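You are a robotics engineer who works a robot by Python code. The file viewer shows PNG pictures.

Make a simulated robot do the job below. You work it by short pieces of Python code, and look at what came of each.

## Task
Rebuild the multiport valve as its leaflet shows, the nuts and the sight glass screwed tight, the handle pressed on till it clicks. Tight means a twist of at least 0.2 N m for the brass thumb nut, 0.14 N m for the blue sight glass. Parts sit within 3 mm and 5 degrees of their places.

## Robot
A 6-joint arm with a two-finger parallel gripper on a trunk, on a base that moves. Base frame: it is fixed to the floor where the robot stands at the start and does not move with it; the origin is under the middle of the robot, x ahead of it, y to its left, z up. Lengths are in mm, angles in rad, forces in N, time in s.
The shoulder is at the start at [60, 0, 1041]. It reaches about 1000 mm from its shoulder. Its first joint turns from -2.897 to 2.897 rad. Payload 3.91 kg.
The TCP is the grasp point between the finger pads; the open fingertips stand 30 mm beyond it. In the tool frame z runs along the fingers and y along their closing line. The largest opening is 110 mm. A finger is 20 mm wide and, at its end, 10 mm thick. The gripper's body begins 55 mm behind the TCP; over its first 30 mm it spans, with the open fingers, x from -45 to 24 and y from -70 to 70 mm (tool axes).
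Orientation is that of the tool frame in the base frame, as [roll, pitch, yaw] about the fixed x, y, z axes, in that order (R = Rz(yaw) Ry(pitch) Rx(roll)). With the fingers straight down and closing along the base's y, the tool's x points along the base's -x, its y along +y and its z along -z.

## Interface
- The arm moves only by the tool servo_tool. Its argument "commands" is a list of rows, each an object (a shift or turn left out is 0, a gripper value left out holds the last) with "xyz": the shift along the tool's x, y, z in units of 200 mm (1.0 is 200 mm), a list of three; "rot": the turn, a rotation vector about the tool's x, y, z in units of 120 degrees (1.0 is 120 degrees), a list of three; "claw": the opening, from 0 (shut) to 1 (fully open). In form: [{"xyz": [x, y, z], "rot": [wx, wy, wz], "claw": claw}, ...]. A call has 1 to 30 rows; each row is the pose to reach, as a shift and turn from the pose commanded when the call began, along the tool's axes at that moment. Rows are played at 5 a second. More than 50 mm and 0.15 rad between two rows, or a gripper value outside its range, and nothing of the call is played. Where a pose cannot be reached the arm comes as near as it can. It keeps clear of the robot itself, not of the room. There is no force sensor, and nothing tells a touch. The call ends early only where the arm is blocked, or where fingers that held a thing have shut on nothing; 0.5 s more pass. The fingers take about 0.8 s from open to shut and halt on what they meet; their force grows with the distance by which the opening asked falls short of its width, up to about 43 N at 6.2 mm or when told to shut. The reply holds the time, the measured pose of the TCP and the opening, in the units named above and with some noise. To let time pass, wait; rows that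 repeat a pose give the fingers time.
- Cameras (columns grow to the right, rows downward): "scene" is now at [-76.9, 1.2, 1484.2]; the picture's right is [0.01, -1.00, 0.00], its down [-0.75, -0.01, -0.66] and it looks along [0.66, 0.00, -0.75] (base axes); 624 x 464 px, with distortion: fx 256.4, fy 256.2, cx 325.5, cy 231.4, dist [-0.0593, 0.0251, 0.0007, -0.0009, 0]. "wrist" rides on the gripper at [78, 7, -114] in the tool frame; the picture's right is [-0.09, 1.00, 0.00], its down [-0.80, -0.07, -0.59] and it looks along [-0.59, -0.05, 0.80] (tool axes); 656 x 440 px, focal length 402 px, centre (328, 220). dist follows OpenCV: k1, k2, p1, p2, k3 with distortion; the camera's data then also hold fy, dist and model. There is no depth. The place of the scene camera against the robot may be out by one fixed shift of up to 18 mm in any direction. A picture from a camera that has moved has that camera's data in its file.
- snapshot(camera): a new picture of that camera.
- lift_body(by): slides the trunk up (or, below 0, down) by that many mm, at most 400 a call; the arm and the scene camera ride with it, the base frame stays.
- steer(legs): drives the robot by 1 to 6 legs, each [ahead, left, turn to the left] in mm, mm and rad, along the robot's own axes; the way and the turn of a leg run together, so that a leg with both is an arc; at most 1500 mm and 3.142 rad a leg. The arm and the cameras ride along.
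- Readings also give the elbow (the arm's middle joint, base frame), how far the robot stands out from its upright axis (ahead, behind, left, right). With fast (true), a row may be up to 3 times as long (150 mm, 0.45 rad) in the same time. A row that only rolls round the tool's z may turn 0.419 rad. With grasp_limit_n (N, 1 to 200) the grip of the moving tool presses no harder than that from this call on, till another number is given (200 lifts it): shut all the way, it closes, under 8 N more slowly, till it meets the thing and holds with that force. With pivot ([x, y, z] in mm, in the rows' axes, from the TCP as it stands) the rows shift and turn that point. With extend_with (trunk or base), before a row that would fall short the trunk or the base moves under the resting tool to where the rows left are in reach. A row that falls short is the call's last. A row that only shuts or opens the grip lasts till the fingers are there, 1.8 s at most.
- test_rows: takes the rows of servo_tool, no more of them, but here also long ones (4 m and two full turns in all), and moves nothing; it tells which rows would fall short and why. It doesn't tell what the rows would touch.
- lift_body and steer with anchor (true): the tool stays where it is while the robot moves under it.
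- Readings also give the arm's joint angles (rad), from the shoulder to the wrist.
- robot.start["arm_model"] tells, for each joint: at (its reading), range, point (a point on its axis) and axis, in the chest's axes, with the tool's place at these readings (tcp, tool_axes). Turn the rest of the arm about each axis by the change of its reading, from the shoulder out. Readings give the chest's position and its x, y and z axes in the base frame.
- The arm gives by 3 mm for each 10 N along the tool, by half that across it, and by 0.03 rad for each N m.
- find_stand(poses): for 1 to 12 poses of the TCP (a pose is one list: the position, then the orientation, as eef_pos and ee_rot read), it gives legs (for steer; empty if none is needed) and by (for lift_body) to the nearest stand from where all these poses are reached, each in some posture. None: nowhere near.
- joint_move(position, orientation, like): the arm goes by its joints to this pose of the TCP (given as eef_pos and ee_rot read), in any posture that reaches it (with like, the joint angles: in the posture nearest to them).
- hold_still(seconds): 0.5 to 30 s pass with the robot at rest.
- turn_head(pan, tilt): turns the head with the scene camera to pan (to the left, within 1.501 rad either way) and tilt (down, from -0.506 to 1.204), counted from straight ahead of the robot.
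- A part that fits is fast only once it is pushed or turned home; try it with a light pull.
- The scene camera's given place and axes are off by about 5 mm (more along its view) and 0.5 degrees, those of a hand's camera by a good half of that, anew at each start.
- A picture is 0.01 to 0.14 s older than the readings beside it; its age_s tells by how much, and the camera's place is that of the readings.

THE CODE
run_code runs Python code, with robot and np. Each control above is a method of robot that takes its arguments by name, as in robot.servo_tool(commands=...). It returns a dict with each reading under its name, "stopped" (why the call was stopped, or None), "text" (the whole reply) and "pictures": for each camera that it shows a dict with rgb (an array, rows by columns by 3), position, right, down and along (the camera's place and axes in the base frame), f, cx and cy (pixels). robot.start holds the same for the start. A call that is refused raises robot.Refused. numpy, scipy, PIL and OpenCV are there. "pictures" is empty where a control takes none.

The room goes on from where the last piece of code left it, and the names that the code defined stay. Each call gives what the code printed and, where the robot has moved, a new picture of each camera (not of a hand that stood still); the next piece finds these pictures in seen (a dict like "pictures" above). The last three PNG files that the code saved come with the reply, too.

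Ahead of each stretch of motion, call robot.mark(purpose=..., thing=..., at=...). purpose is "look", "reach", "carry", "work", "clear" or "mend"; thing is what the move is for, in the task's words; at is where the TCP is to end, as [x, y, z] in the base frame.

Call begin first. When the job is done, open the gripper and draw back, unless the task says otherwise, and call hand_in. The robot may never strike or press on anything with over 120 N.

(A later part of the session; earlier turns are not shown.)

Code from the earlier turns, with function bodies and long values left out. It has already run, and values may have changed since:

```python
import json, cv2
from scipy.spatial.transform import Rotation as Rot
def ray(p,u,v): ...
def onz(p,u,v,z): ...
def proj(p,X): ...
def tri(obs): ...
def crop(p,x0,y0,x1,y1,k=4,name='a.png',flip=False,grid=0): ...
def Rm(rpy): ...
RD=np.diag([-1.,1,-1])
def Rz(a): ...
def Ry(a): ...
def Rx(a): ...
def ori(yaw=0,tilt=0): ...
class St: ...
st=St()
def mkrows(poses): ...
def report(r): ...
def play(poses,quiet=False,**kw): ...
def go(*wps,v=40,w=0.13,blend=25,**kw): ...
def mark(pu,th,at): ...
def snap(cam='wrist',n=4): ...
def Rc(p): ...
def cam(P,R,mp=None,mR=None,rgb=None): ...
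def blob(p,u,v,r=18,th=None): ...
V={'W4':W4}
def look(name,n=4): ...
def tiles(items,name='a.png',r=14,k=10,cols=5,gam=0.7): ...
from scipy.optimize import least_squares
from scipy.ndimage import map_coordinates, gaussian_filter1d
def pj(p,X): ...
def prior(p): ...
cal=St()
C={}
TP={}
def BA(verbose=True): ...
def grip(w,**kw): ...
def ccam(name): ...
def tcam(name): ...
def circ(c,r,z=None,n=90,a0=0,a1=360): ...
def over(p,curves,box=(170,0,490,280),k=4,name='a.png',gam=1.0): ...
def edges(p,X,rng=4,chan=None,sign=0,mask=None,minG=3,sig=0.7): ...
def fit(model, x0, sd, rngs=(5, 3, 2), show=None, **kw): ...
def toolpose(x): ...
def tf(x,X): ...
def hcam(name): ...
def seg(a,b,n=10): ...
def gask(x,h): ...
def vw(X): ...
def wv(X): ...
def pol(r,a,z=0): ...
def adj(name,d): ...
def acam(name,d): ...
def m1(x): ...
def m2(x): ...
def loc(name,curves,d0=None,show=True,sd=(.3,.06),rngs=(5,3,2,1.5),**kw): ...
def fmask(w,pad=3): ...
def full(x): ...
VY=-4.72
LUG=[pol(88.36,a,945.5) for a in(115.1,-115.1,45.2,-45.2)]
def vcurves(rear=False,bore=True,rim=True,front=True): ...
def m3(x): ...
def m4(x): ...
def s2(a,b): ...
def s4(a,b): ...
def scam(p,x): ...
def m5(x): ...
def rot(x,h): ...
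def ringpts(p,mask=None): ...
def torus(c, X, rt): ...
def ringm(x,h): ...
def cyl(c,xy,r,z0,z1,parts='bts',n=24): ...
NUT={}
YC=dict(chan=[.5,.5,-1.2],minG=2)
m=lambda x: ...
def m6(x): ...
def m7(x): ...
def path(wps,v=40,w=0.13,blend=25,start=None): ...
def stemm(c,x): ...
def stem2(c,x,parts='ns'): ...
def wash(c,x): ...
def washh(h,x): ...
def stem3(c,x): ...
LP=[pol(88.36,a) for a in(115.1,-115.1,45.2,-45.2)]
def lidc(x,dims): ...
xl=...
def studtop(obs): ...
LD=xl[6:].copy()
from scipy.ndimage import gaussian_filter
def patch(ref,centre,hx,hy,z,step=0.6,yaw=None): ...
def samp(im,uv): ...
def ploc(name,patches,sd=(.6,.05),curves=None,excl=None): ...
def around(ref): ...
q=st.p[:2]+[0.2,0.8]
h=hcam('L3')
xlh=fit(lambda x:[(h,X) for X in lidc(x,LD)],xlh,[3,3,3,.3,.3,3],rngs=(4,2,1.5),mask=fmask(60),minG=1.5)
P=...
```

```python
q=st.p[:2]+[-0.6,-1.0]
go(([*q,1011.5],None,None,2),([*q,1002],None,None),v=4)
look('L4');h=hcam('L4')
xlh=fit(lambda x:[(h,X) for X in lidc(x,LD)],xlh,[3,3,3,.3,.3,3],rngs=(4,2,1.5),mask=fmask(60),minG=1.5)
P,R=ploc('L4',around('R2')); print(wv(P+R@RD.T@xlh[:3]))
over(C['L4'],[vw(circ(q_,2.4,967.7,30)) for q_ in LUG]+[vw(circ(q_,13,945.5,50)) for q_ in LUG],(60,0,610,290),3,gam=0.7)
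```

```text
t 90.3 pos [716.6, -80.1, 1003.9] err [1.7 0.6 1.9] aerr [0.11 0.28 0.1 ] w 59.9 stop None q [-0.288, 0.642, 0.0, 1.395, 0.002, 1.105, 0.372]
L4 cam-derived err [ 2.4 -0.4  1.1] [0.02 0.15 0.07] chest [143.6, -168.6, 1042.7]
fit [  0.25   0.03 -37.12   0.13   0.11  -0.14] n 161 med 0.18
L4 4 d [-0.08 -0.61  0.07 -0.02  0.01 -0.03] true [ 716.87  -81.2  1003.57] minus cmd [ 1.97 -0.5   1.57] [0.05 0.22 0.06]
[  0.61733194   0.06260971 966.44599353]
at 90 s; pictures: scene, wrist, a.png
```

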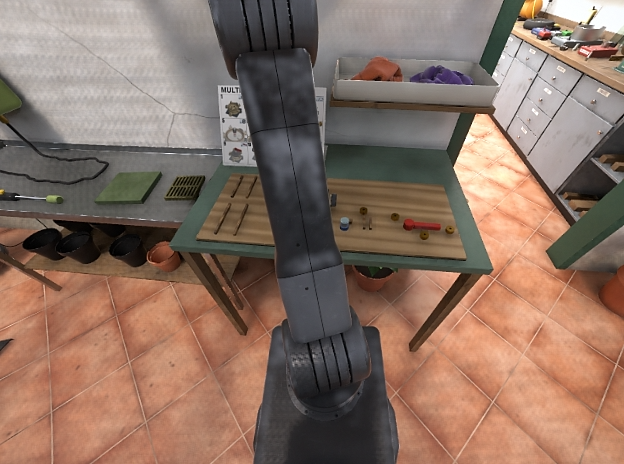

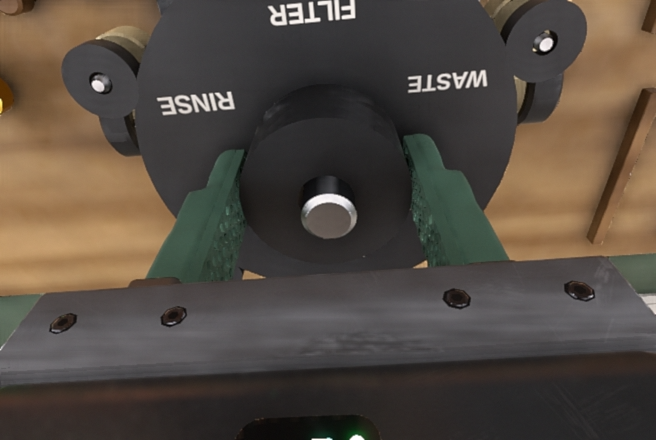

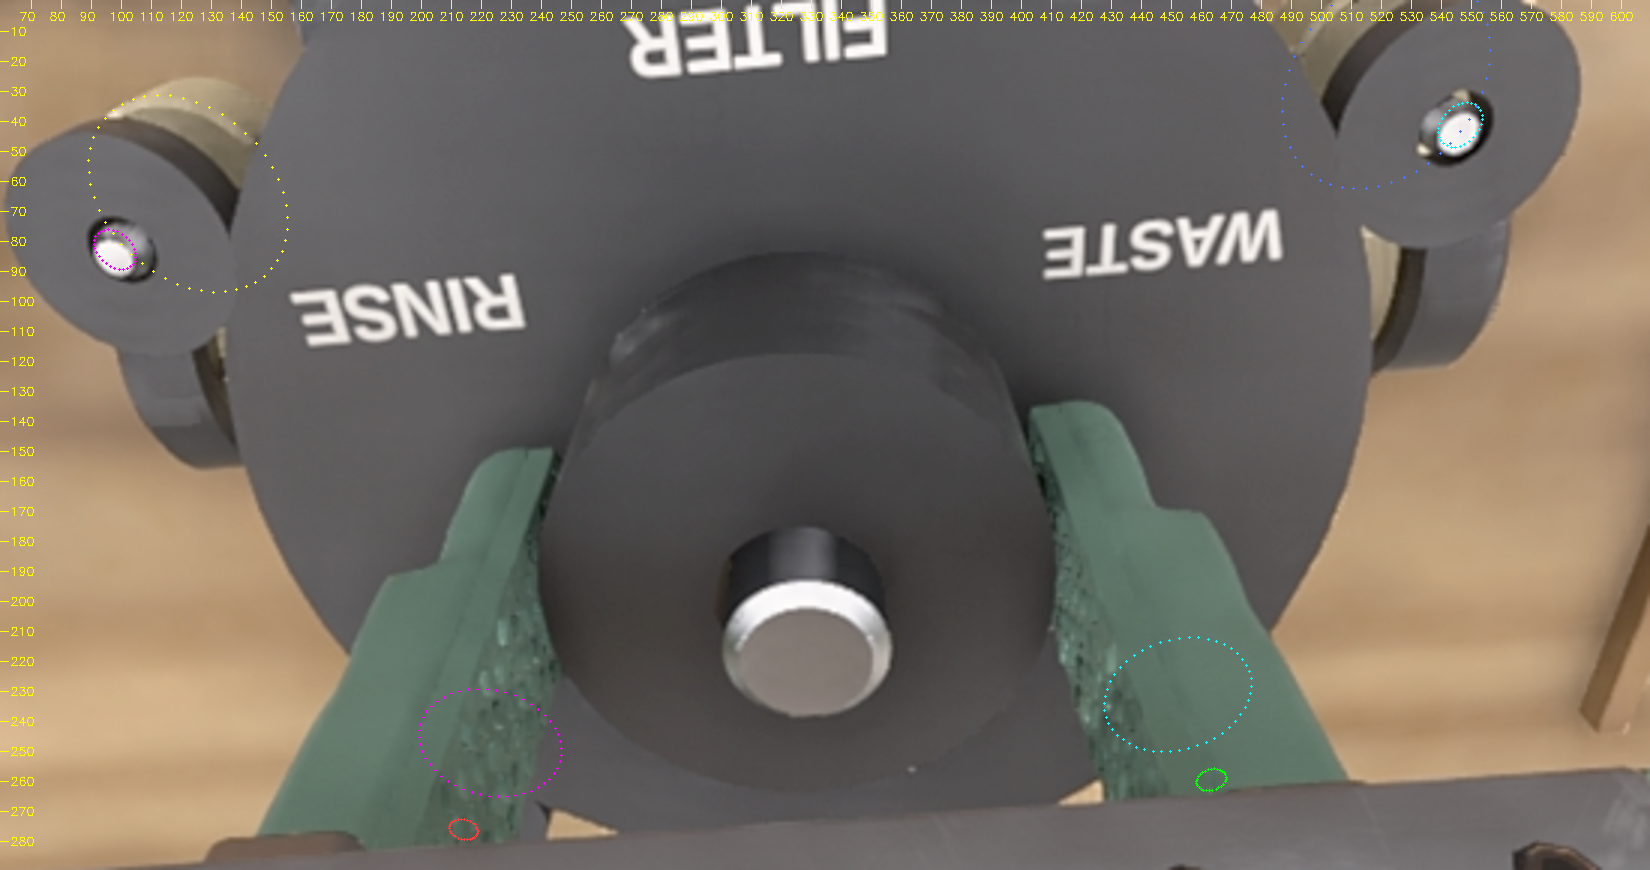

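```python
go(([*q,984.5],None,None),v=6)
look('L5');h=hcam('L5')
xlh=fit(lambda x:[(h,X) for X in lidc(x,LD)],xlh,[3,3,3,.3,.3,3],rngs=(4,2,1.5),mask=fmask(60),minG=1.5)
P,R=ploc('L5',around('R2')); print(wv(P+R@RD.T@xlh[:3]))
over(C['L5'],[vw(circ(q_,2.4,967.7,30)) for q_ in LUG]+[vw(circ(q_,13,945.5,50)) for q_ in LUG],(40,0,620,290),3,gam=0.7)
```

```text
t 91.3 pos [716.1, -81.5, 990.5] err [ 1.2 -0.8  6. ] aerr [-0.01  0.29  0.1 ] w 59.9 stop None q [-0.288, 0.661, 0.0, 1.405, 0.0, 1.077, 0.372]
L5 cam-derived err [0.7 0.3 5.6] [-0.1   0.09  0.08] chest [141.9, -168.0, 1041.9]
fit [  0.27   0.13 -37.09  -0.07   0.07  -0.22] n 148 med 0.19
L5 2 d [ 0.58 -0.01  0.24  0.01  0.03 -0.06] true [716.43 -80.96 990.54] minus cmd [ 1.53 -0.26  6.04] [-0.05  0.22  0.03]
[  0.18679873   0.29879864 953.45302424]
at 91 s; pictures: scene, wrist, a.png
```

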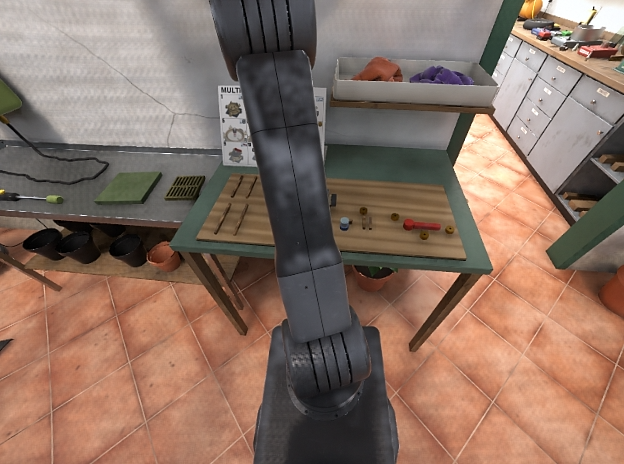

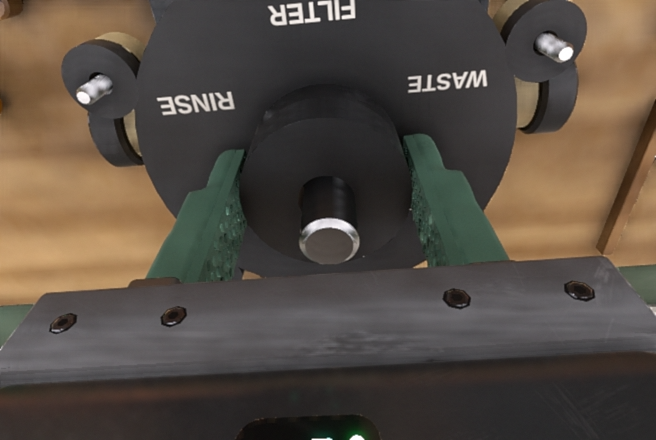

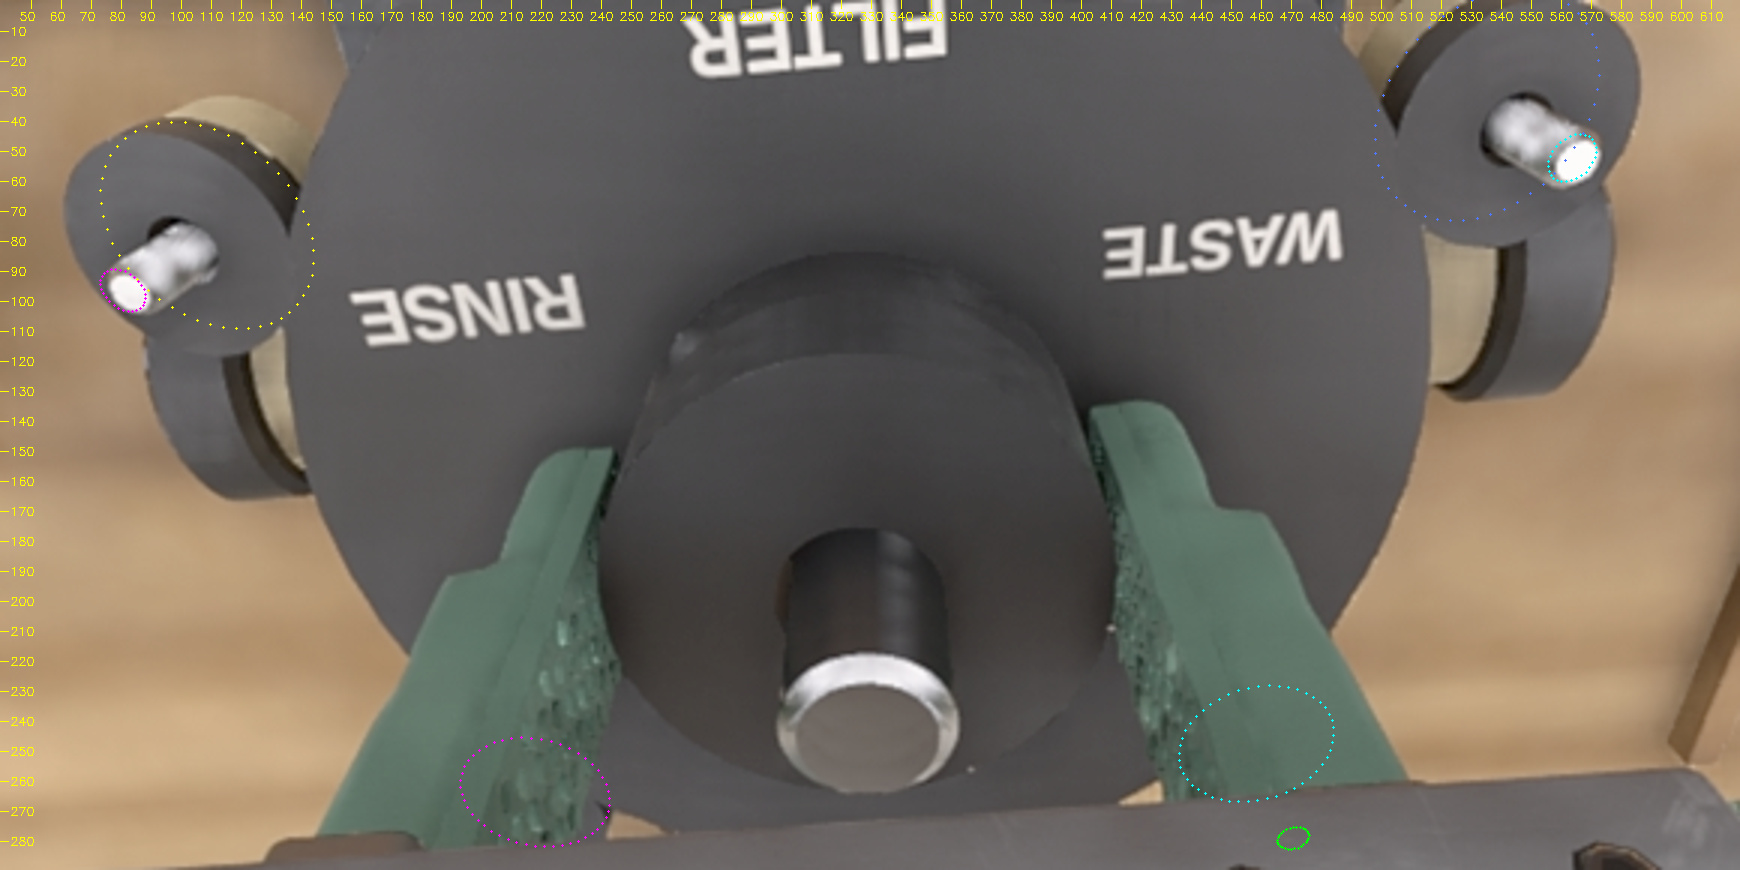

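```python
h2=hcam('L2')
fit(lambda x:[(h2,tf([0.22,0.07,-37.13,0,.14,-.17],circ(LP[1],13.4,-x[0],20,110,180)))]+[(C['L0'],tf(xl,circ(LP[i],13.4,-x[0],20,150,210))) for i in(0,1)],[6],[3],rngs=(3,2))
mark('clear','lid',[690,-90,1055])
play([(st.p+[0,0,4],st.R,74/110),(st.p+[0,0,5],st.R,None)])
go(([*q,1040],None,None),([680,-92,1058],None,100),blend=15)
look('L6');c=ccam('L6')
P,R=ploc('L6',around('O4'));c=C['L6']
xlv=fit(lambda x:[(c,vw(X)) for X in lidc(x,LD)],[0,0,953,0,0,0],[3,3,3,1,1,3],rngs=(4,2,1.5),mask=fmask(100),minG=1.5)
over(c,[vw(circ(q_,2.4,967.7,30)) for q_ in LUG],(130,0,530,280),4,gam=0.7)
print(st.last['text'])
```

```text
fit [8.3] n 60 med 0.08
t 92.3 pos [717.6, -81.8, 990.3] err [ 2.7 -1.1  0.8] aerr [-0.01  0.29  0.1 ] w 73.9 stop None q [-0.29, 0.661, 0.0, 1.407, 0.0, 1.077, 0.374]
t 93.7 pos [681.6, -93.1, 1058.0] err [ 1.6 -1.1  0. ] aerr [-0.02  0.23  0.1 ] w 99.9 stop None q [-0.288, 0.503, 0.0, 1.443, 0.0, 1.197, 0.374]
L6 cam-derived err [ 1.5 -1.8  0.5] [-0.15  0.1   0.09] chest [143.0, -168.3, 1041.0]
L6 3 d [-0.87  0.7   0.06  0.02  0.02 -0.  ] true [ 680.68  -92.73 1058.31] minus cmd [ 0.68 -0.73  0.31] [-0.06  0.19  0.1 ]
fit [  0.21  -0.46 953.34   0.06   0.3    0.01] n 246 med 0.15
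t: 93.7
eef_pos: [681.6, -93.1, 1058.0]
ee_rot: [-3.141, -0.004, 3.061]
gripper_width: 99.9
joint angles: [-0.288, 0.503, 0.0, 1.443, 0.0, 1.197, 0.374]
elbow: [356.0, -120.9, 1442.5]
joints allow a turn about the tool's z of: [2.618, -3.316]
trunk travel left (down, up): [-456.0, 84.0]
robot x, y, heading: [140.8, -169.9, 0.005]
stands out: [586.0, 280.0, 280.0, 280.0]
chest position: [143.0, -168.3, 1041.0]
chest axes: [[1.0, 0.0042, -0.0011], [-0.0042, 1.0, -0.0004], [0.0011, 0.0004, 1.0]]
head pan, tilt: [0.007, 0.848]
at 94 s; pictures: scene, wrist, a.png
```

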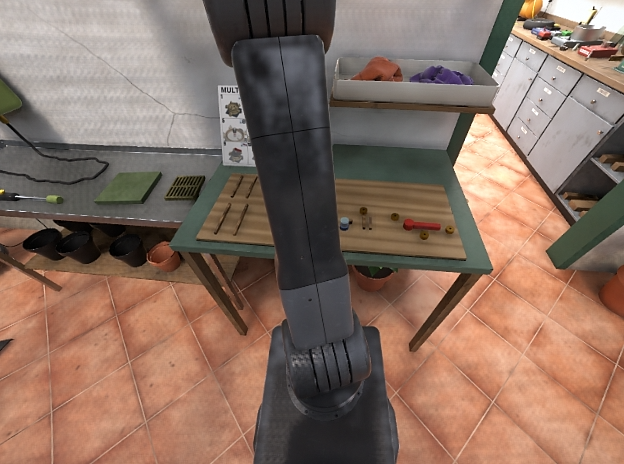

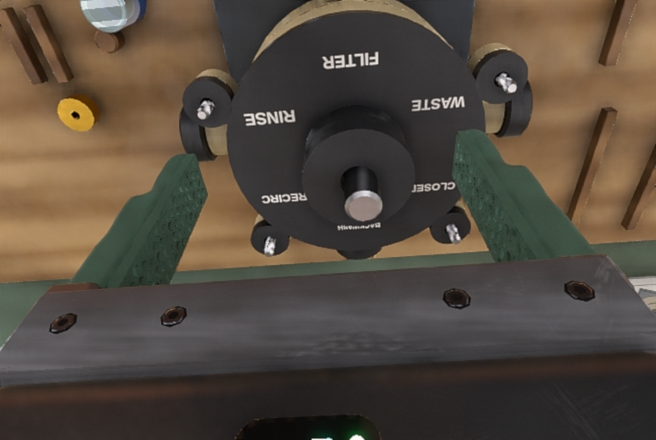

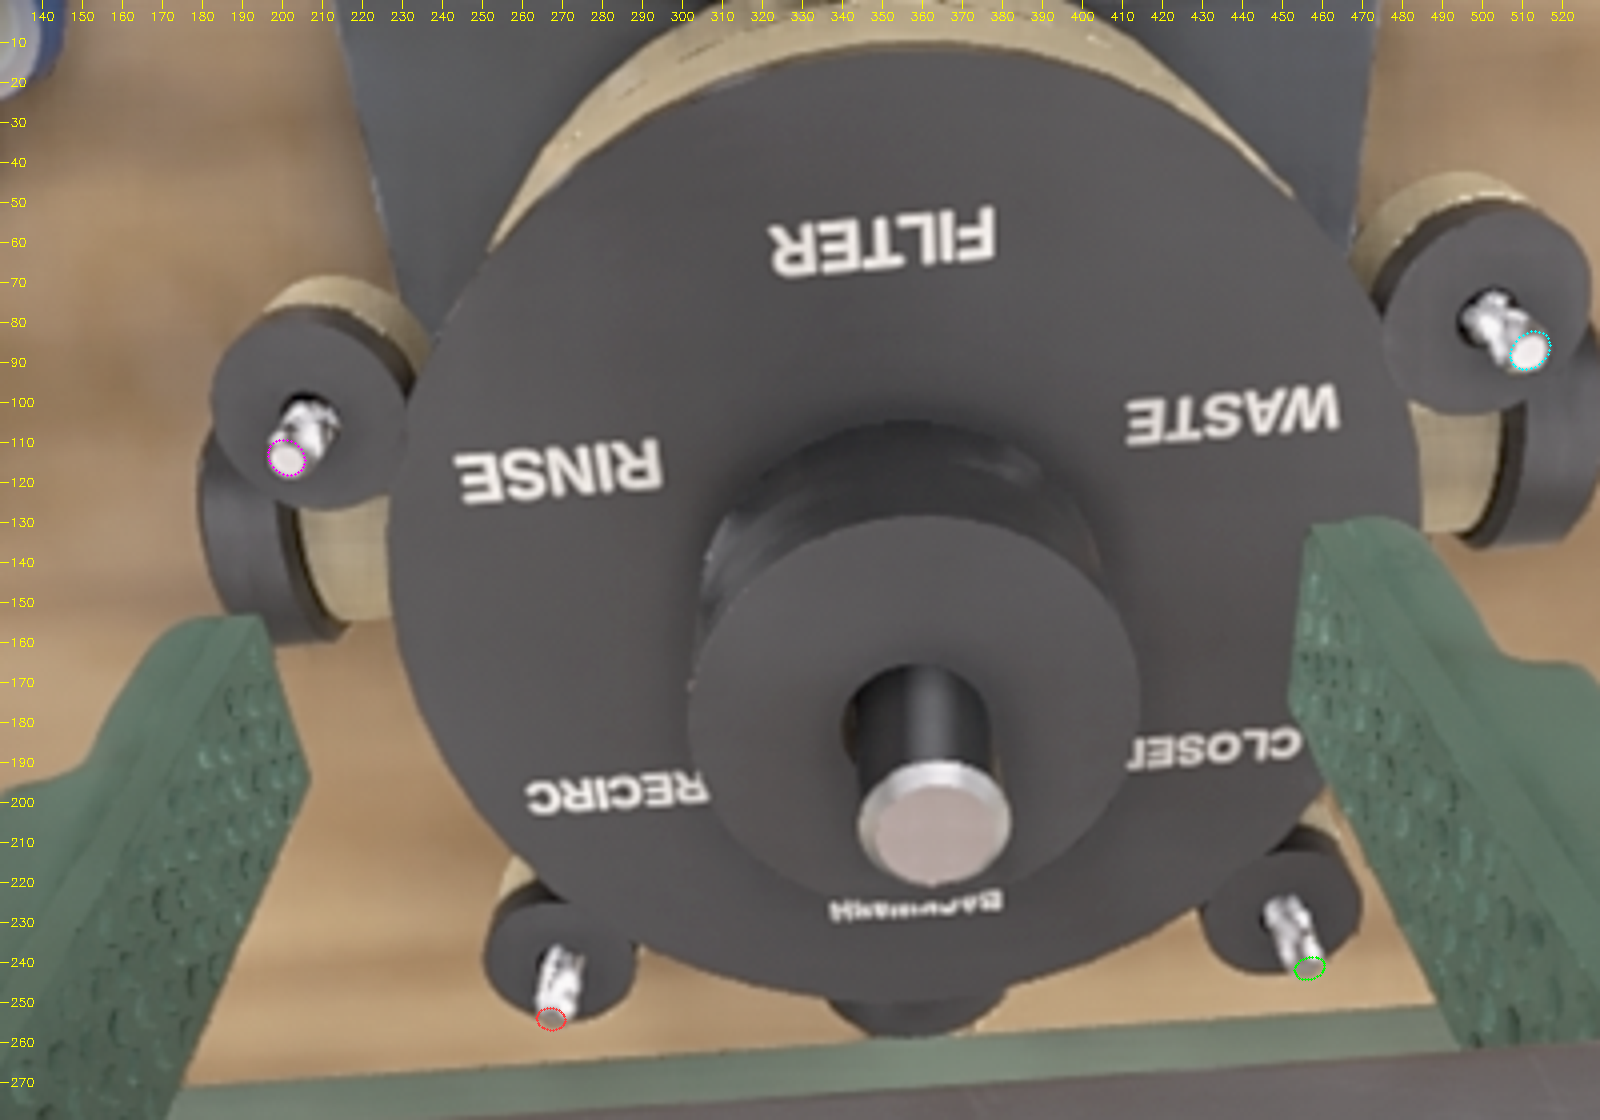

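```python
STUD={k:vw([q_[0],q_[1],967.7]) for k,q_ in zip(('FL','FR','RL','RR'),LUG)};print(STUD)
def nutm(c,x,parts='bts'): return [(*q,YC) for q in cyl(c,x,12.6,x[2]-11.3,x[2],parts)]+[(c,circ(x,2.9,x[2],20))]
def findnut(name,x0,zsd=0.05,hand=False,parts='bts',rngs=(8,4,2,1.5)):
    c=hcam(name) if hand else ccam(name)
    x=fit(lambda x:nutm(c,x,parts),x0[:3],[5,5,zsd],rngs=rngs,mask=fmask(V[name]['w'])); return x,c
N=NUT['A']
mark('reach','brass thumb nut',[N[0],N[1],898])
go(([684,-200,1035],ori(35),None),([N[0]-2,N[1]+1,955],ori(75),46),([N[0]-2,N[1]+1,915],None,None,20),w=0.14,blend=20)
look('NA0');x,c=findnut('NA0',[N[0],N[1],877.4]);print(TP['NA0'][0])
over(c,[m[1] for m in nutm(c,x)],(230,70,420,230),6)
```

```text
{'FL': array([685.58908479,   1.65898271, 967.7       ]), 'FR': array([ 672.42061859, -157.83042239,  967.7       ]), 'RL': array([783.56949825, -23.8082275 , 967.7       ]), 'RR': array([ 773.25116764, -148.77831787,  967.7       ])}
t 97.5 pos [688.8, -288.2, 916.9] err [ 3.5 -1.5  1.9] aerr [-0.16 -0.17  0.09] w 46.0 stop None q [0.115, 0.738, 0.0, 1.536, 0.0, 0.864, -1.421]
NA0 cam-derived err [ 3.  -1.4  1.6] [-0.02 -0.1   0.04] chest [142.7, -169.0, 1041.6]
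fit [ 687.35 -286.38  877.4 ] n 74 med 0.59
[ 688.57111557 -288.17115939  916.76006954]
at 98 s; pictures: scene, wrist, a.png
```

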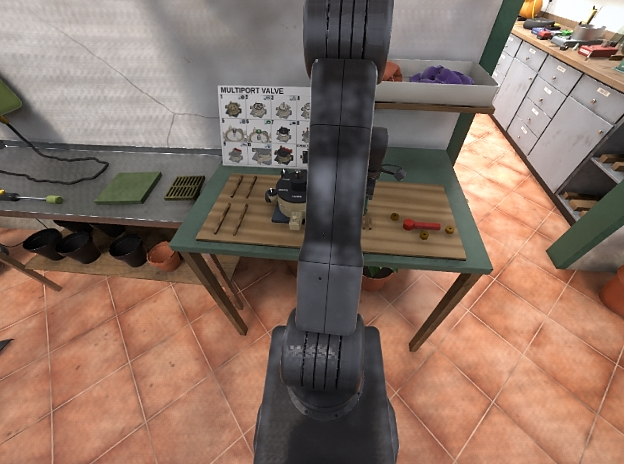

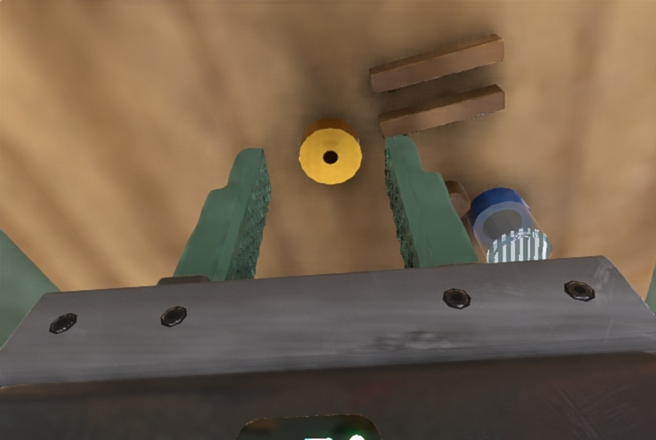

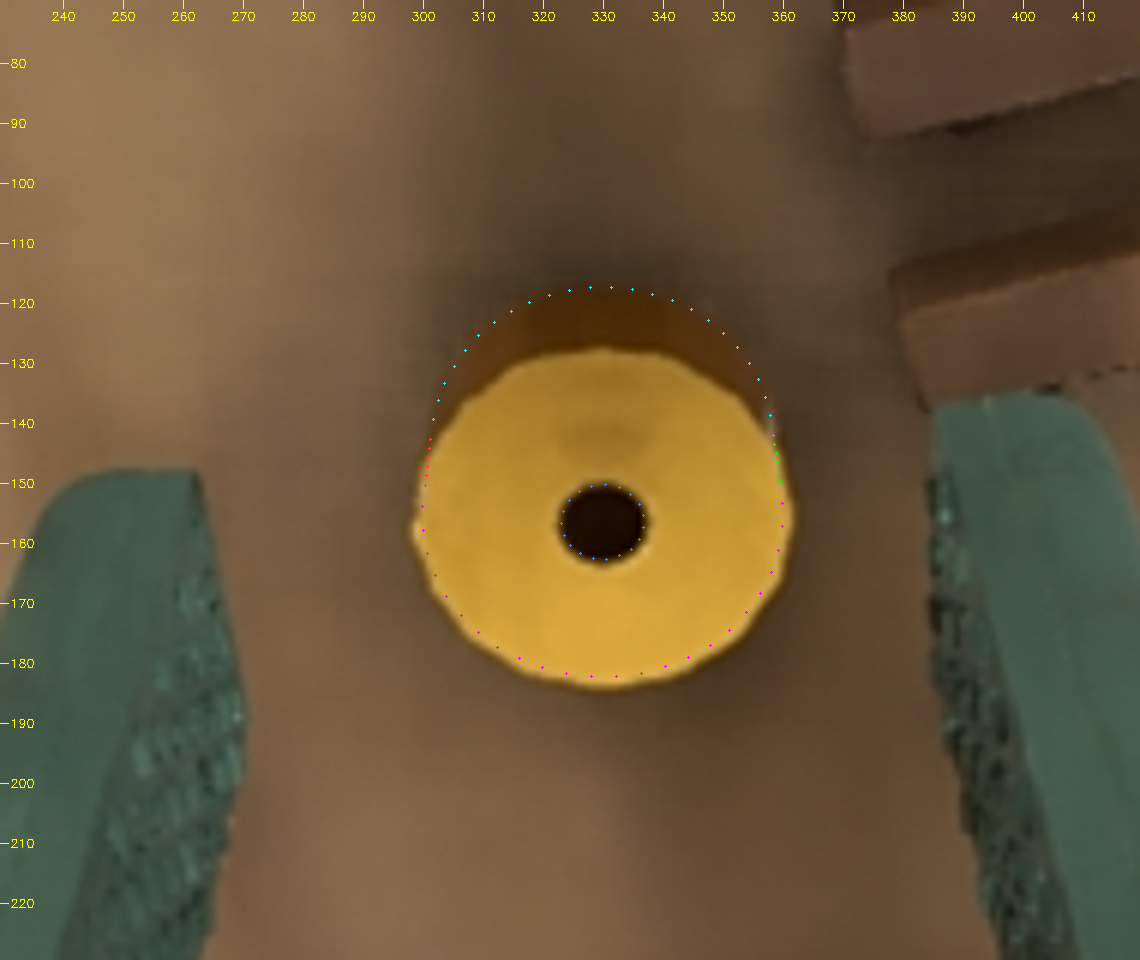

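```python
obs=[]
for w in('W4','G6','O4','A0','P2','P3','A2','L2','L6','NA0'):
    uv=pj(C[w],[687.3,-287.2,877.4])[0]; obs.append((C[w],*blob(C[w],*uv,11 if w in('A0','NA0') else 8)))
X,e=tri(obs);print(X,e); print(tri([obs[3],obs[-1]]))
def nutm(c,x,parts='tn'): return cyl(c,x,NR,x[2]-11.3,x[2],parts)+[(c,circ(x,NH,x[2],20))]
y=fit(lambda x:cyl(c,x,x[2],X[2]-x[4],X[2],'tnb')+[(c,circ(x,x[3],X[2],20))],[687.3,-286.5,13,3,11.3],[3,3,1,1,2],rngs=(4,2,1.5)); NR,NH=y[2],y[3]; NZ=X[2]
d=y[:2]-TP['NA0'][0][:2];print(d)
go(([*(st.p[:2]+d),896.6],None,None),v=10)
look('NA1');x,h=findnut('NA1',[0,0,NZ-prior(V['NA1'])[0][2]],hand=True)
over(h,[m[1] for m in nutm(h,x)],(230,90,420,250),6)
```

```text
[ 687.12719489 -286.93578866  878.33961256] [0.27, 0.13, 0.15, 0.47, 0.44, 0.21, 0.11, 0.25, 0.21, 0.17]
(array([ 687.00942009, -287.20571801,  879.0870605 ]), [0.09, 0.09])
fit [ 687.23 -286.63   13.01    3.09   10.66] n 89 med 0.18
[-1.34345071  1.53693812]
t 98.7 pos [687.4, -286.7, 902.0] err [ 3.4 -1.5  5.4] aerr [-0.2   0.15  0.09] w 46.0 stop None q [0.112, 0.766, 0.0, 1.543, -0.003, 0.836, -1.415]
NA1 cam-derived err [ 4.  -2.3  5. ] [-0.15  0.16  0.12] chest [142.7, -168.3, 1041.7]
fit [  0.25   0.24 -23.49] n 75 med 0.3
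at 99 s; pictures: scene, wrist, a.png
```

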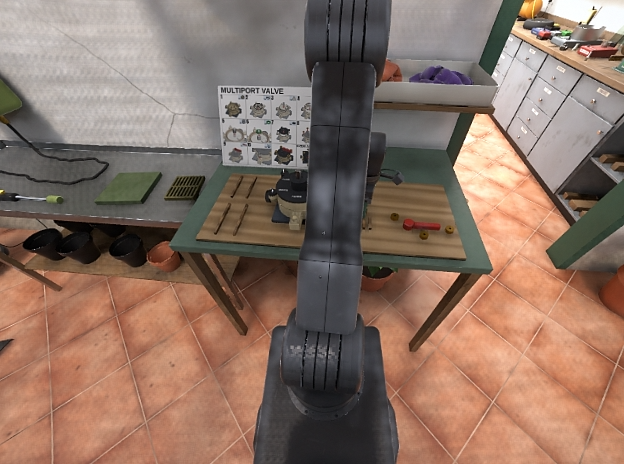

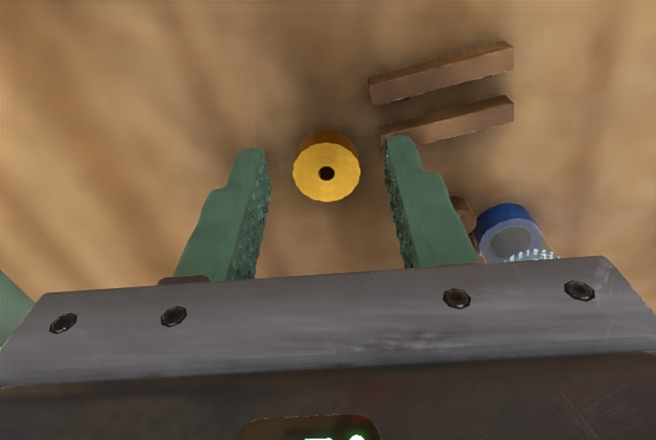

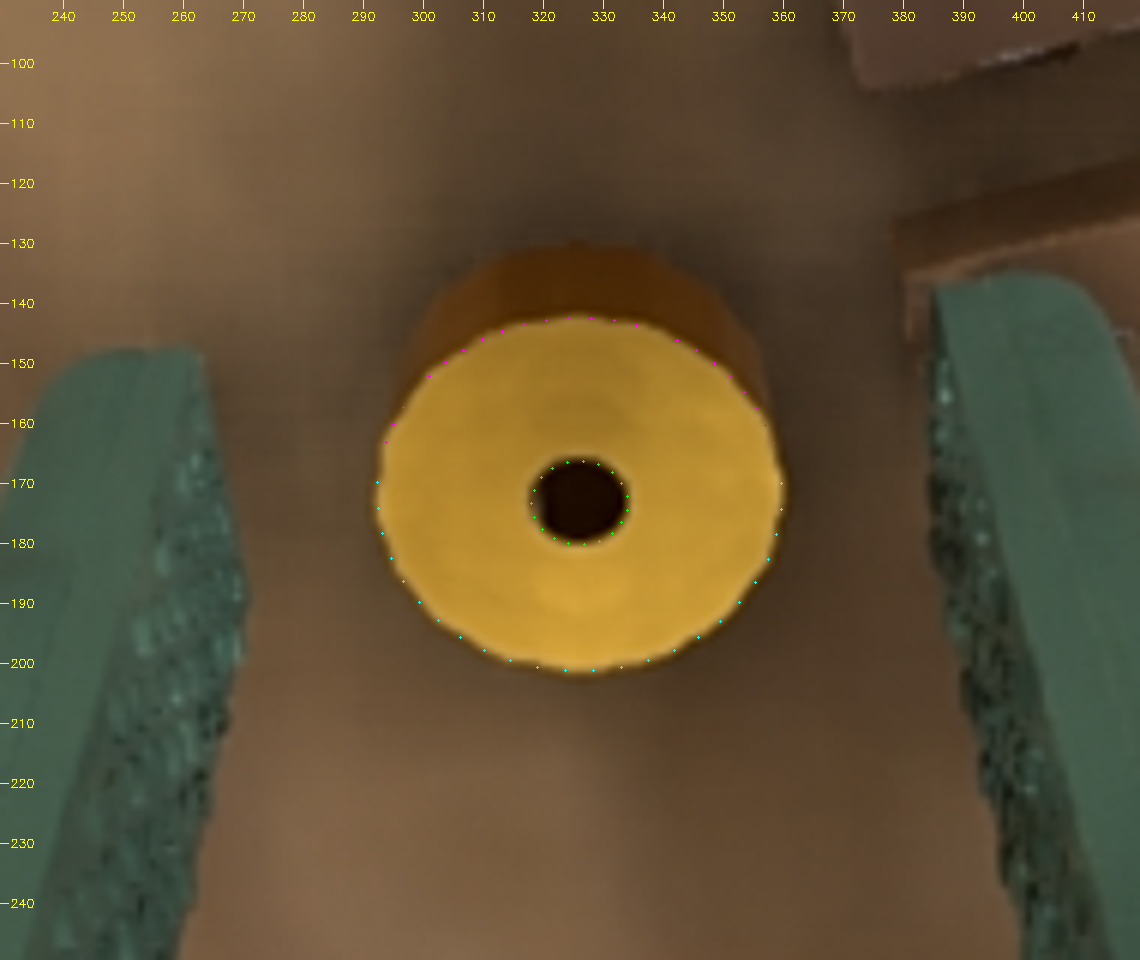

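```python
play([(st.p+[0,0,4.5],st.R,None),(st.p+[0,0,4.5],st.R,0.0)],grasp_limit_n=30)
look('NA2');xn,h=findnut('NA2',[0,0,NZ-prior(V['NA2'])[0][2]],hand=True)
over(h,[m[1] for m in nutm(h,xn)],(230,90,420,250),5,'b.png')
assert 20<st.last['gripper_width']<29
T=STUD['FR']
mark('carry','brass thumb nut',[T[0],T[1],1005])
R1=ori(175)
P=T-R1@RD.T@[xn[0],xn[1],0]-[1.2,-0.8,0]
go(([st.p[0],st.p[1],950],ori(85),None),([678,-215,1025],ori(135),None),([P[0],P[1],1026],R1,None),([P[0],P[1],1012],None,None,10),w=0.14,blend=20)
look('NA3');c=ccam('NA3');print(st.last['text'])
xn,h=findnut('NA3',xn,hand=True)
over(c,[circ(T,2.4),circ(T,3,953.4)]+[vw(X) for X in lidc(xlv,LD)],(130,0,530,280),4,gam=0.7)
```

```text
t 100.7 pos [686.7, -285.5, 903.9] err [ 2.7 -0.3  2.8] aerr [-0.27  0.11  0.21] w 24.0 stop None q [0.108, 0.761, 0.0, 1.548, -0.003, 0.831, -1.414]
NA2 cam-derived err [ 2.5 -0.2  1.5] [-0.07 -0.08  0.09] chest [143.2, -168.4, 1041.6]
fit [ -0.33  -0.02 -24.89] n 53 med 0.2
t 104.6 pos [672.8, -157.5, 1014.5] err [ 1.9 -0.5  2.5] aerr [-0.14  0.13 -0.1 ] w 24.0 stop None q [-0.159, 0.531, 0.0, 1.545, 0.0, 1.066, -2.89]
NA3 cam-derived err [ 1.8 -0.9  1.3] [-0.04  0.14  0.01] chest [142.9, -167.8, 1041.6]
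t: 104.6
eef_pos: [672.8, -157.5, 1014.5]
ee_rot: [3.139, 0.002, -0.089]
gripper_width: 24.0
joint angles: [-0.159, 0.531, 0.0, 1.545, 0.0, 1.066, -2.89]
elbow: [374.6, -138.5, 1436.1]
joints allow a turn about the tool's z of: [5.76, 0.0]
trunk travel left (down, up): [-456.0, 84.0]
robot x, y, heading: [140.8, -169.9, 0.005]
stands out: [634.0, 280.0, 280.0, 280.0]
chest position: [142.9, -167.8, 1041.6]
chest axes: [[1.0, 0.0042, -0.001], [-0.0042, 1.0, -0.0001], [0.001, 0.0001, 1.0]]
head pan, tilt: [0.007, 0.848]
fit [ -0.43   0.03 -24.89] n 53 med 0.21
at 105 s; pictures: scene, wrist, b.png, a.png
```

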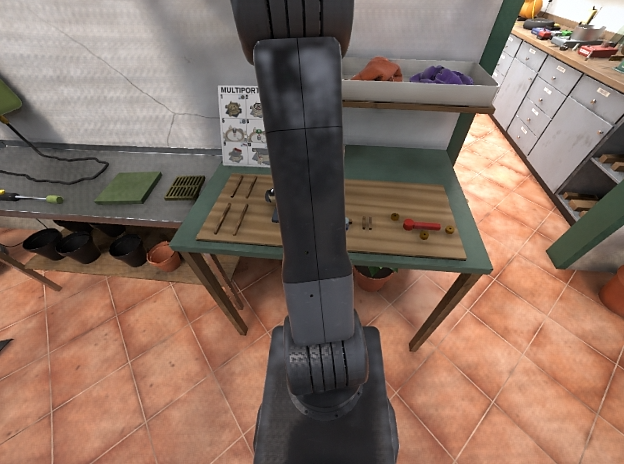

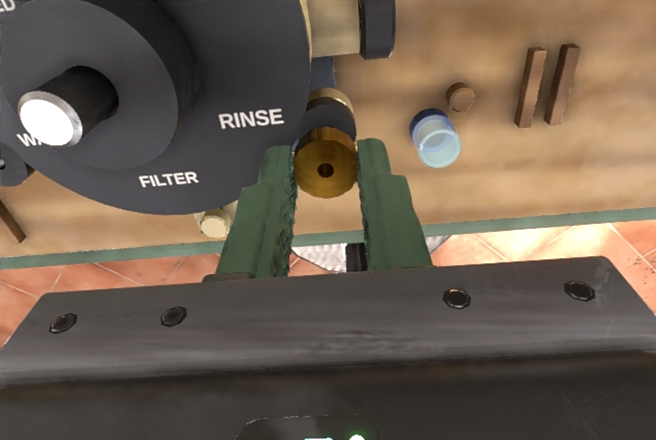

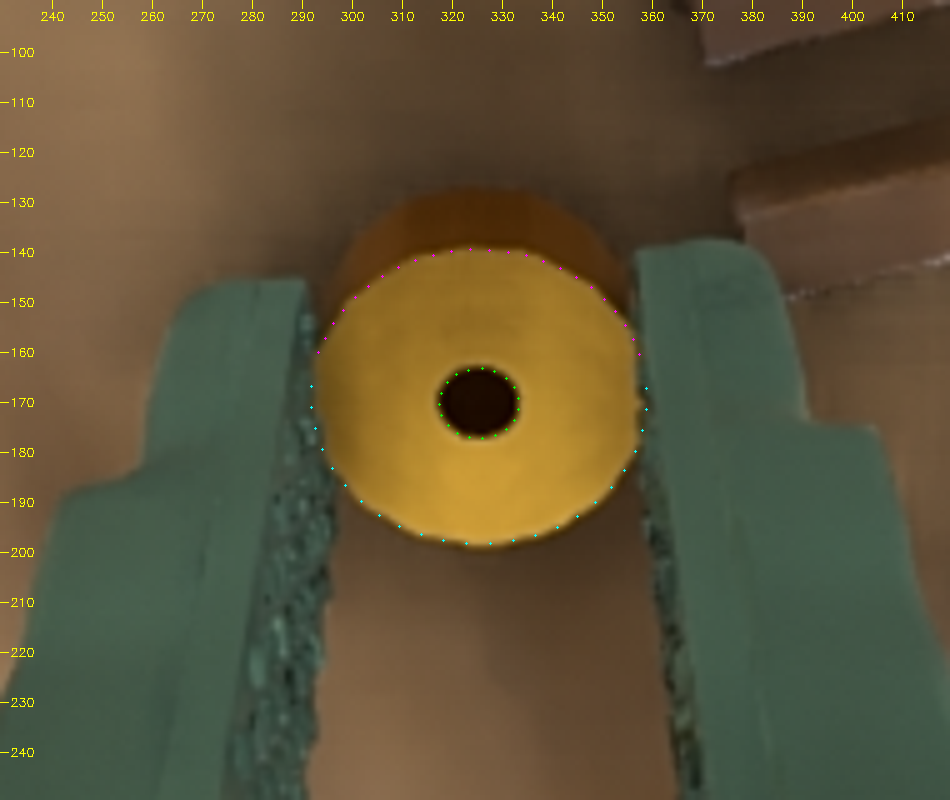

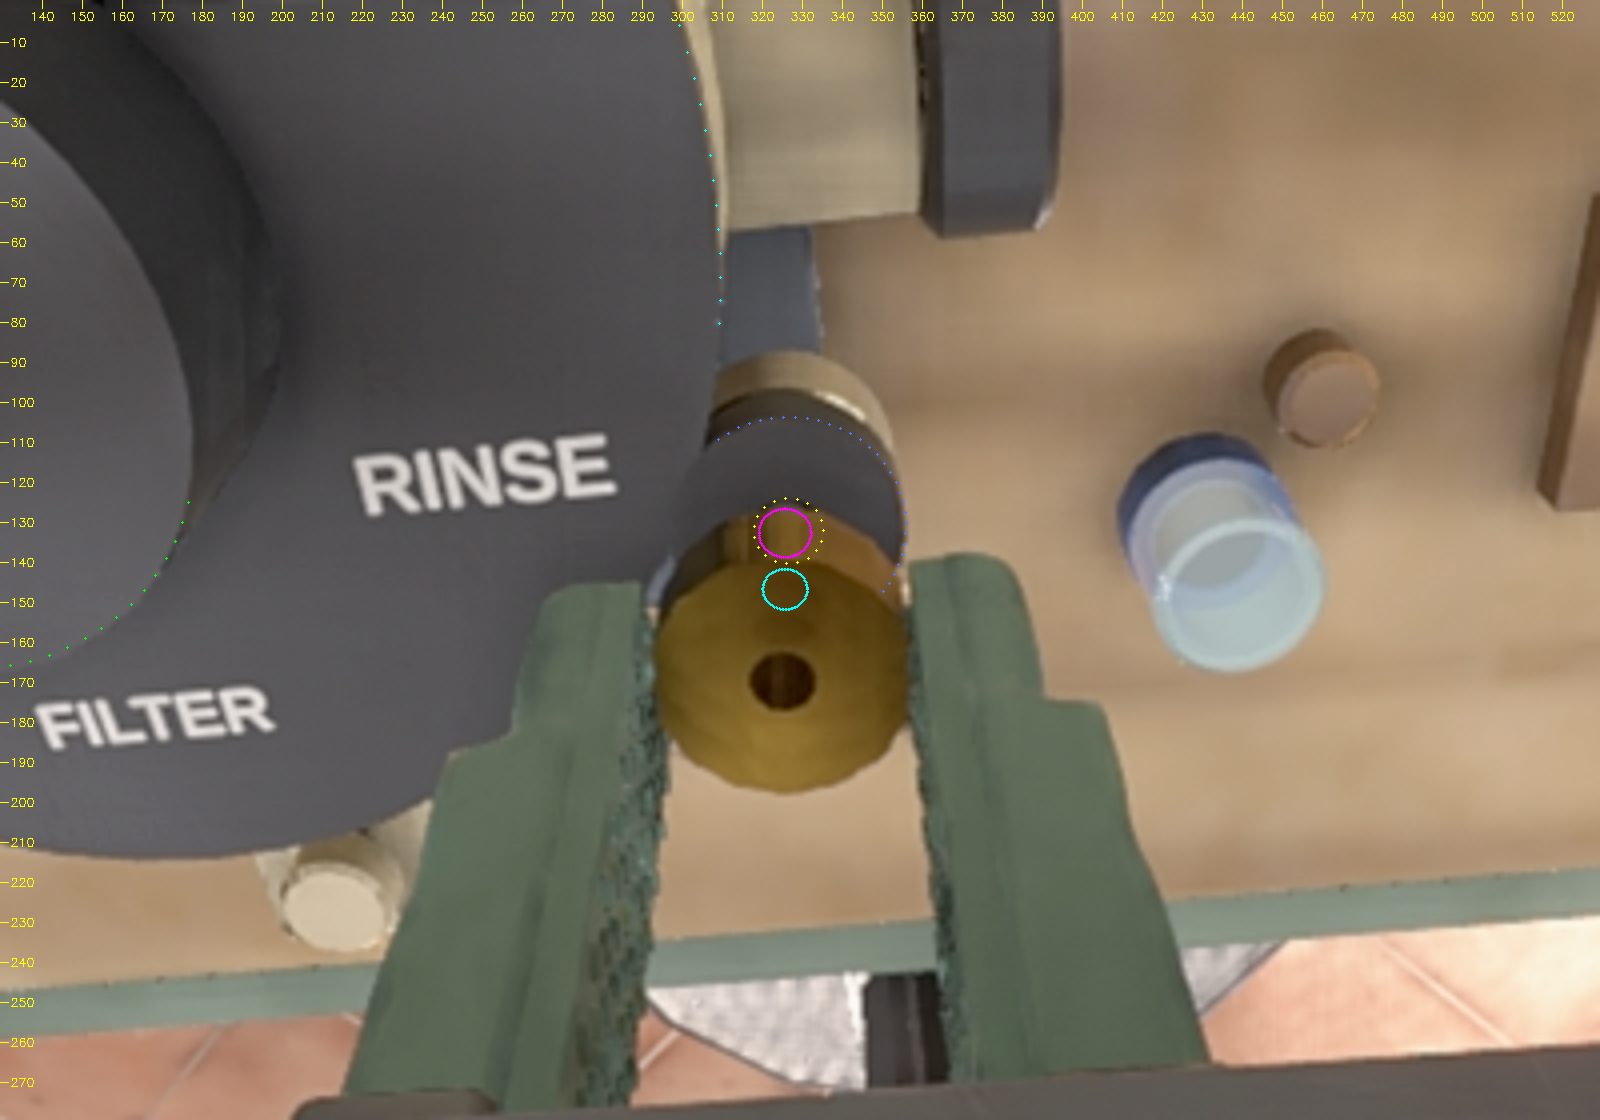

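```python
TXT=[patch('L6',vw(pol(52,a)),6.5,17,953.4,step=0.45) for a in(180,120,-120,60,-60,0)]
def lidmask(name,extra=None):
    c=ccam(name); m=np.zeros((440,656),np.uint8)
    for r_,z1 in((31,985.5),(10,1012)):
        X=vw(np.r_[circ([0,0],r_,953.4),circ([0,0],r_,z1)]); X=X[(X-c['position'])@c['along']>20]
        if len(X)>3: cv2.fillConvexPoly(m,cv2.convexHull(pj(c,X).round().astype(np.int32)),1)
    h=hcam(name); X=np.r_[circ([0,0],14.5,-18),circ([0,0],14.5,-38)] if extra is None else extra
    cv2.fillConvexPoly(m,cv2.convexHull(pj(h,X).round().astype(np.int32)),1)
    m=cv2.dilate(m,np.ones((5,5),np.uint8)); fm=fmask(V[name]['w'])
    return lambda u,v: fm(u,v)&(m[np.clip(v.round().astype(int),0,439),np.clip(u.round().astype(int),0,655)]==0)
def lidedges(name):
    c=ccam(name); L=[circ([0,0],76.13,0,25,a,b) for a,b in((-33,33),(57,103),(-103,-57),(127,180),(180,233))]
    for q_ in LP:
        a=np.degrees(np.arctan2(q_[1],q_[0])); L.append(circ(q_,13.47,0,50,a-130,a+130))
    L=[vw(tf(xlv,X)) for X in L]
    return [X for X in L if ((X-c['position'])@c['along']).min()>30]
def lloc(name,extra=None):
    m=lidmask(name,extra); E=lidedges(name)
    P1,R1_=ploc(name,TXT,excl=m,sd=(.7,.05))
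    P2,R2_=loc(name,E,mask=m,show=False,sd=(.5,.03),minG=1.5,rngs=(4,2.5,1.5))
    return (P1,R1_),(P2,R2_)
for P,R in lloc('NA3'): print((P+R@RD.T@[xn[0],xn[1],-41]-T).round(2))
over(C['NA3'],lidedges('NA3'),(0,0,530,280),3,gam=0.7)
```

```text
NA3 3 d [ 0.38 -0.31 -0.17 -0.01 -0.   -0.01] true [ 673.13 -158.01 1013.72] minus cmd [ 2.25 -0.99  1.72] [-0.1   0.14 -0.06]
fit [ 0.06  0.19 -0.07 -0.    0.    0.06] n 79 med 0.2
NA3 true [ 672.81 -157.51 1013.82] minus cmd [ 1.92 -0.49  1.82] [-0.09  0.14  0.02]
[ 1.04 -0.31  5.02]
[0.72 0.19 5.12]
at 105 s; pictures: a.png
```

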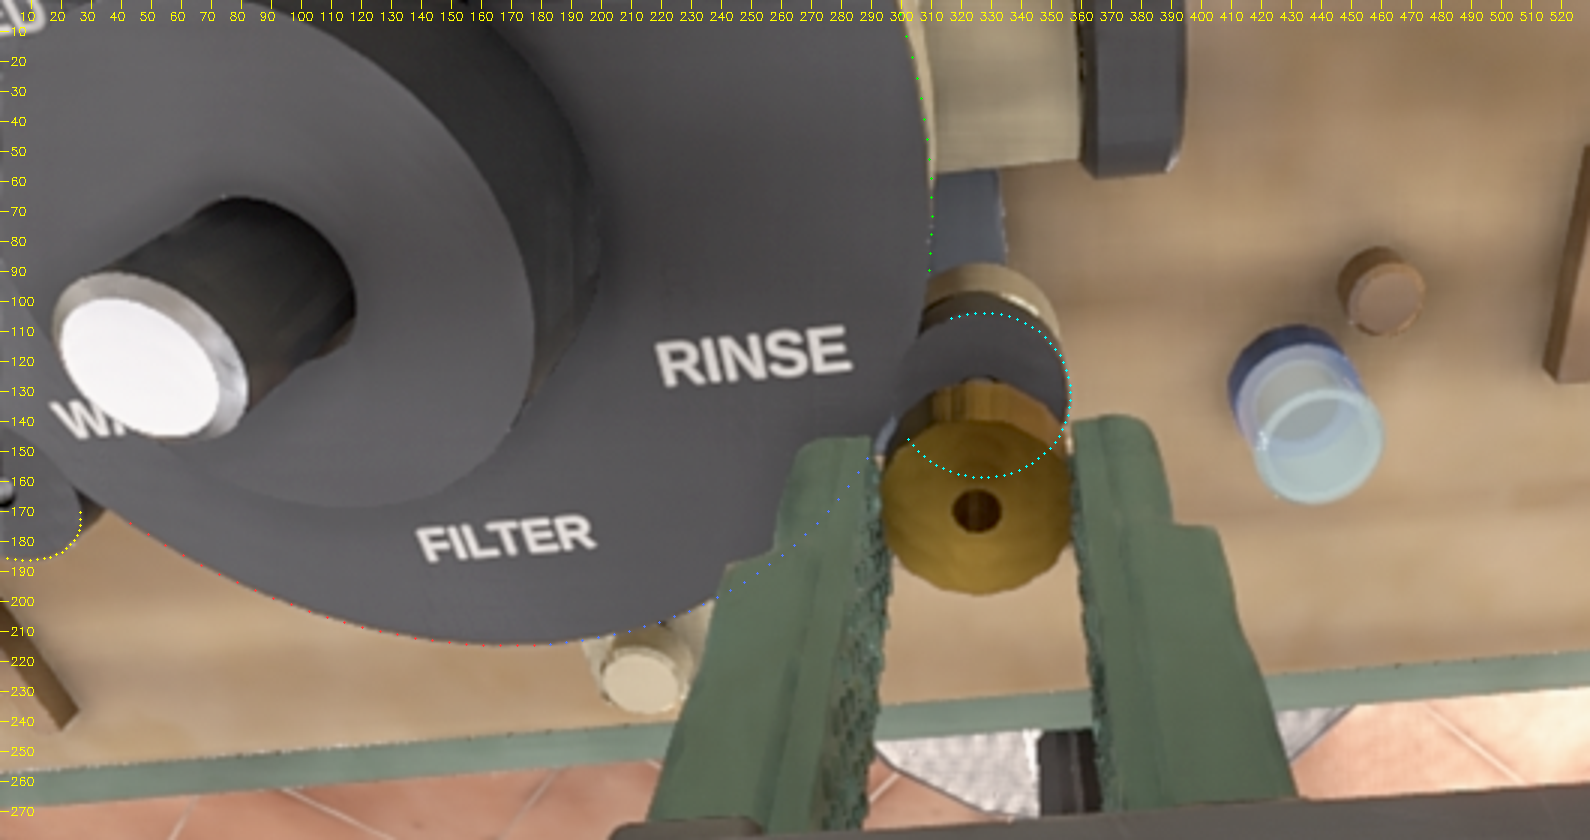

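```python
def nstate(name,T,show=True,z0=None):
    global xn
    look(name)
    h=hcam(name); uv0=pj(h,xn)[0]
    xn,h=findnut(name,xn,hand=True,zsd=0.05)
    (P,R),(P2,R2)=lloc(name); P=(P+P2)/2
    e=P+R@RD.T@xn-T
    print('>>',name,'nut top rel stud top',e.round(2),'TCP',P.round(2),'minus cmd',(P-st.p).round(2),'nut px shift',(pj(h,xn)[0]-uv0).round(2))
    if show: over(C[name],[circ(T,2.4),circ(T,13.47,953.4)],(230,70,420,230),6,gam=0.7)
    return e,P
q=st.p[:2]+[-0.85,0]
go(([*q,1010],None,None,2),([*q,1003],None,None),v=3)
e,P=nstate('NA4',T)
```

```text
t 105.9 pos [670.7, -157.9, 1005.1] err [ 0.7 -0.9  2.1] aerr [-0.18  0.25 -0.1 ] w 24.0 stop None q [-0.157, 0.543, 0.0, 1.559, 0.0, 1.042, -2.89]
NA4 cam-derived err [ 1.3 -0.9  1.1] [-0.13  0.2  -0.11] chest [143.0, -167.8, 1041.6]
fit [ -0.45  -0.03 -24.89] n 50 med 0.21
NA4 3 d [ 1.31 -0.49 -0.32 -0.   -0.01  0.  ] true [ 672.31 -158.4  1004.3 ] minus cmd [ 2.28 -1.38  1.3 ] [-0.16  0.22 -0.1 ]
fit [ 1.21  0.04 -0.19 -0.   -0.    0.21] n 72 med 0.18
NA4 true [ 672.22 -157.87 1004.43] minus cmd [ 2.18 -0.85  1.43] [-0.16  0.22  0.11]
>> NA4 nut top rel stud top [ 0.21 -0.38 11.77] TCP [ 672.27 -158.13 1004.37] minus cmd [ 2.23 -1.11  1.37] nut px shift [-0.15 -0.04]
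at 106 s; pictures: scene, wrist, a.png
```

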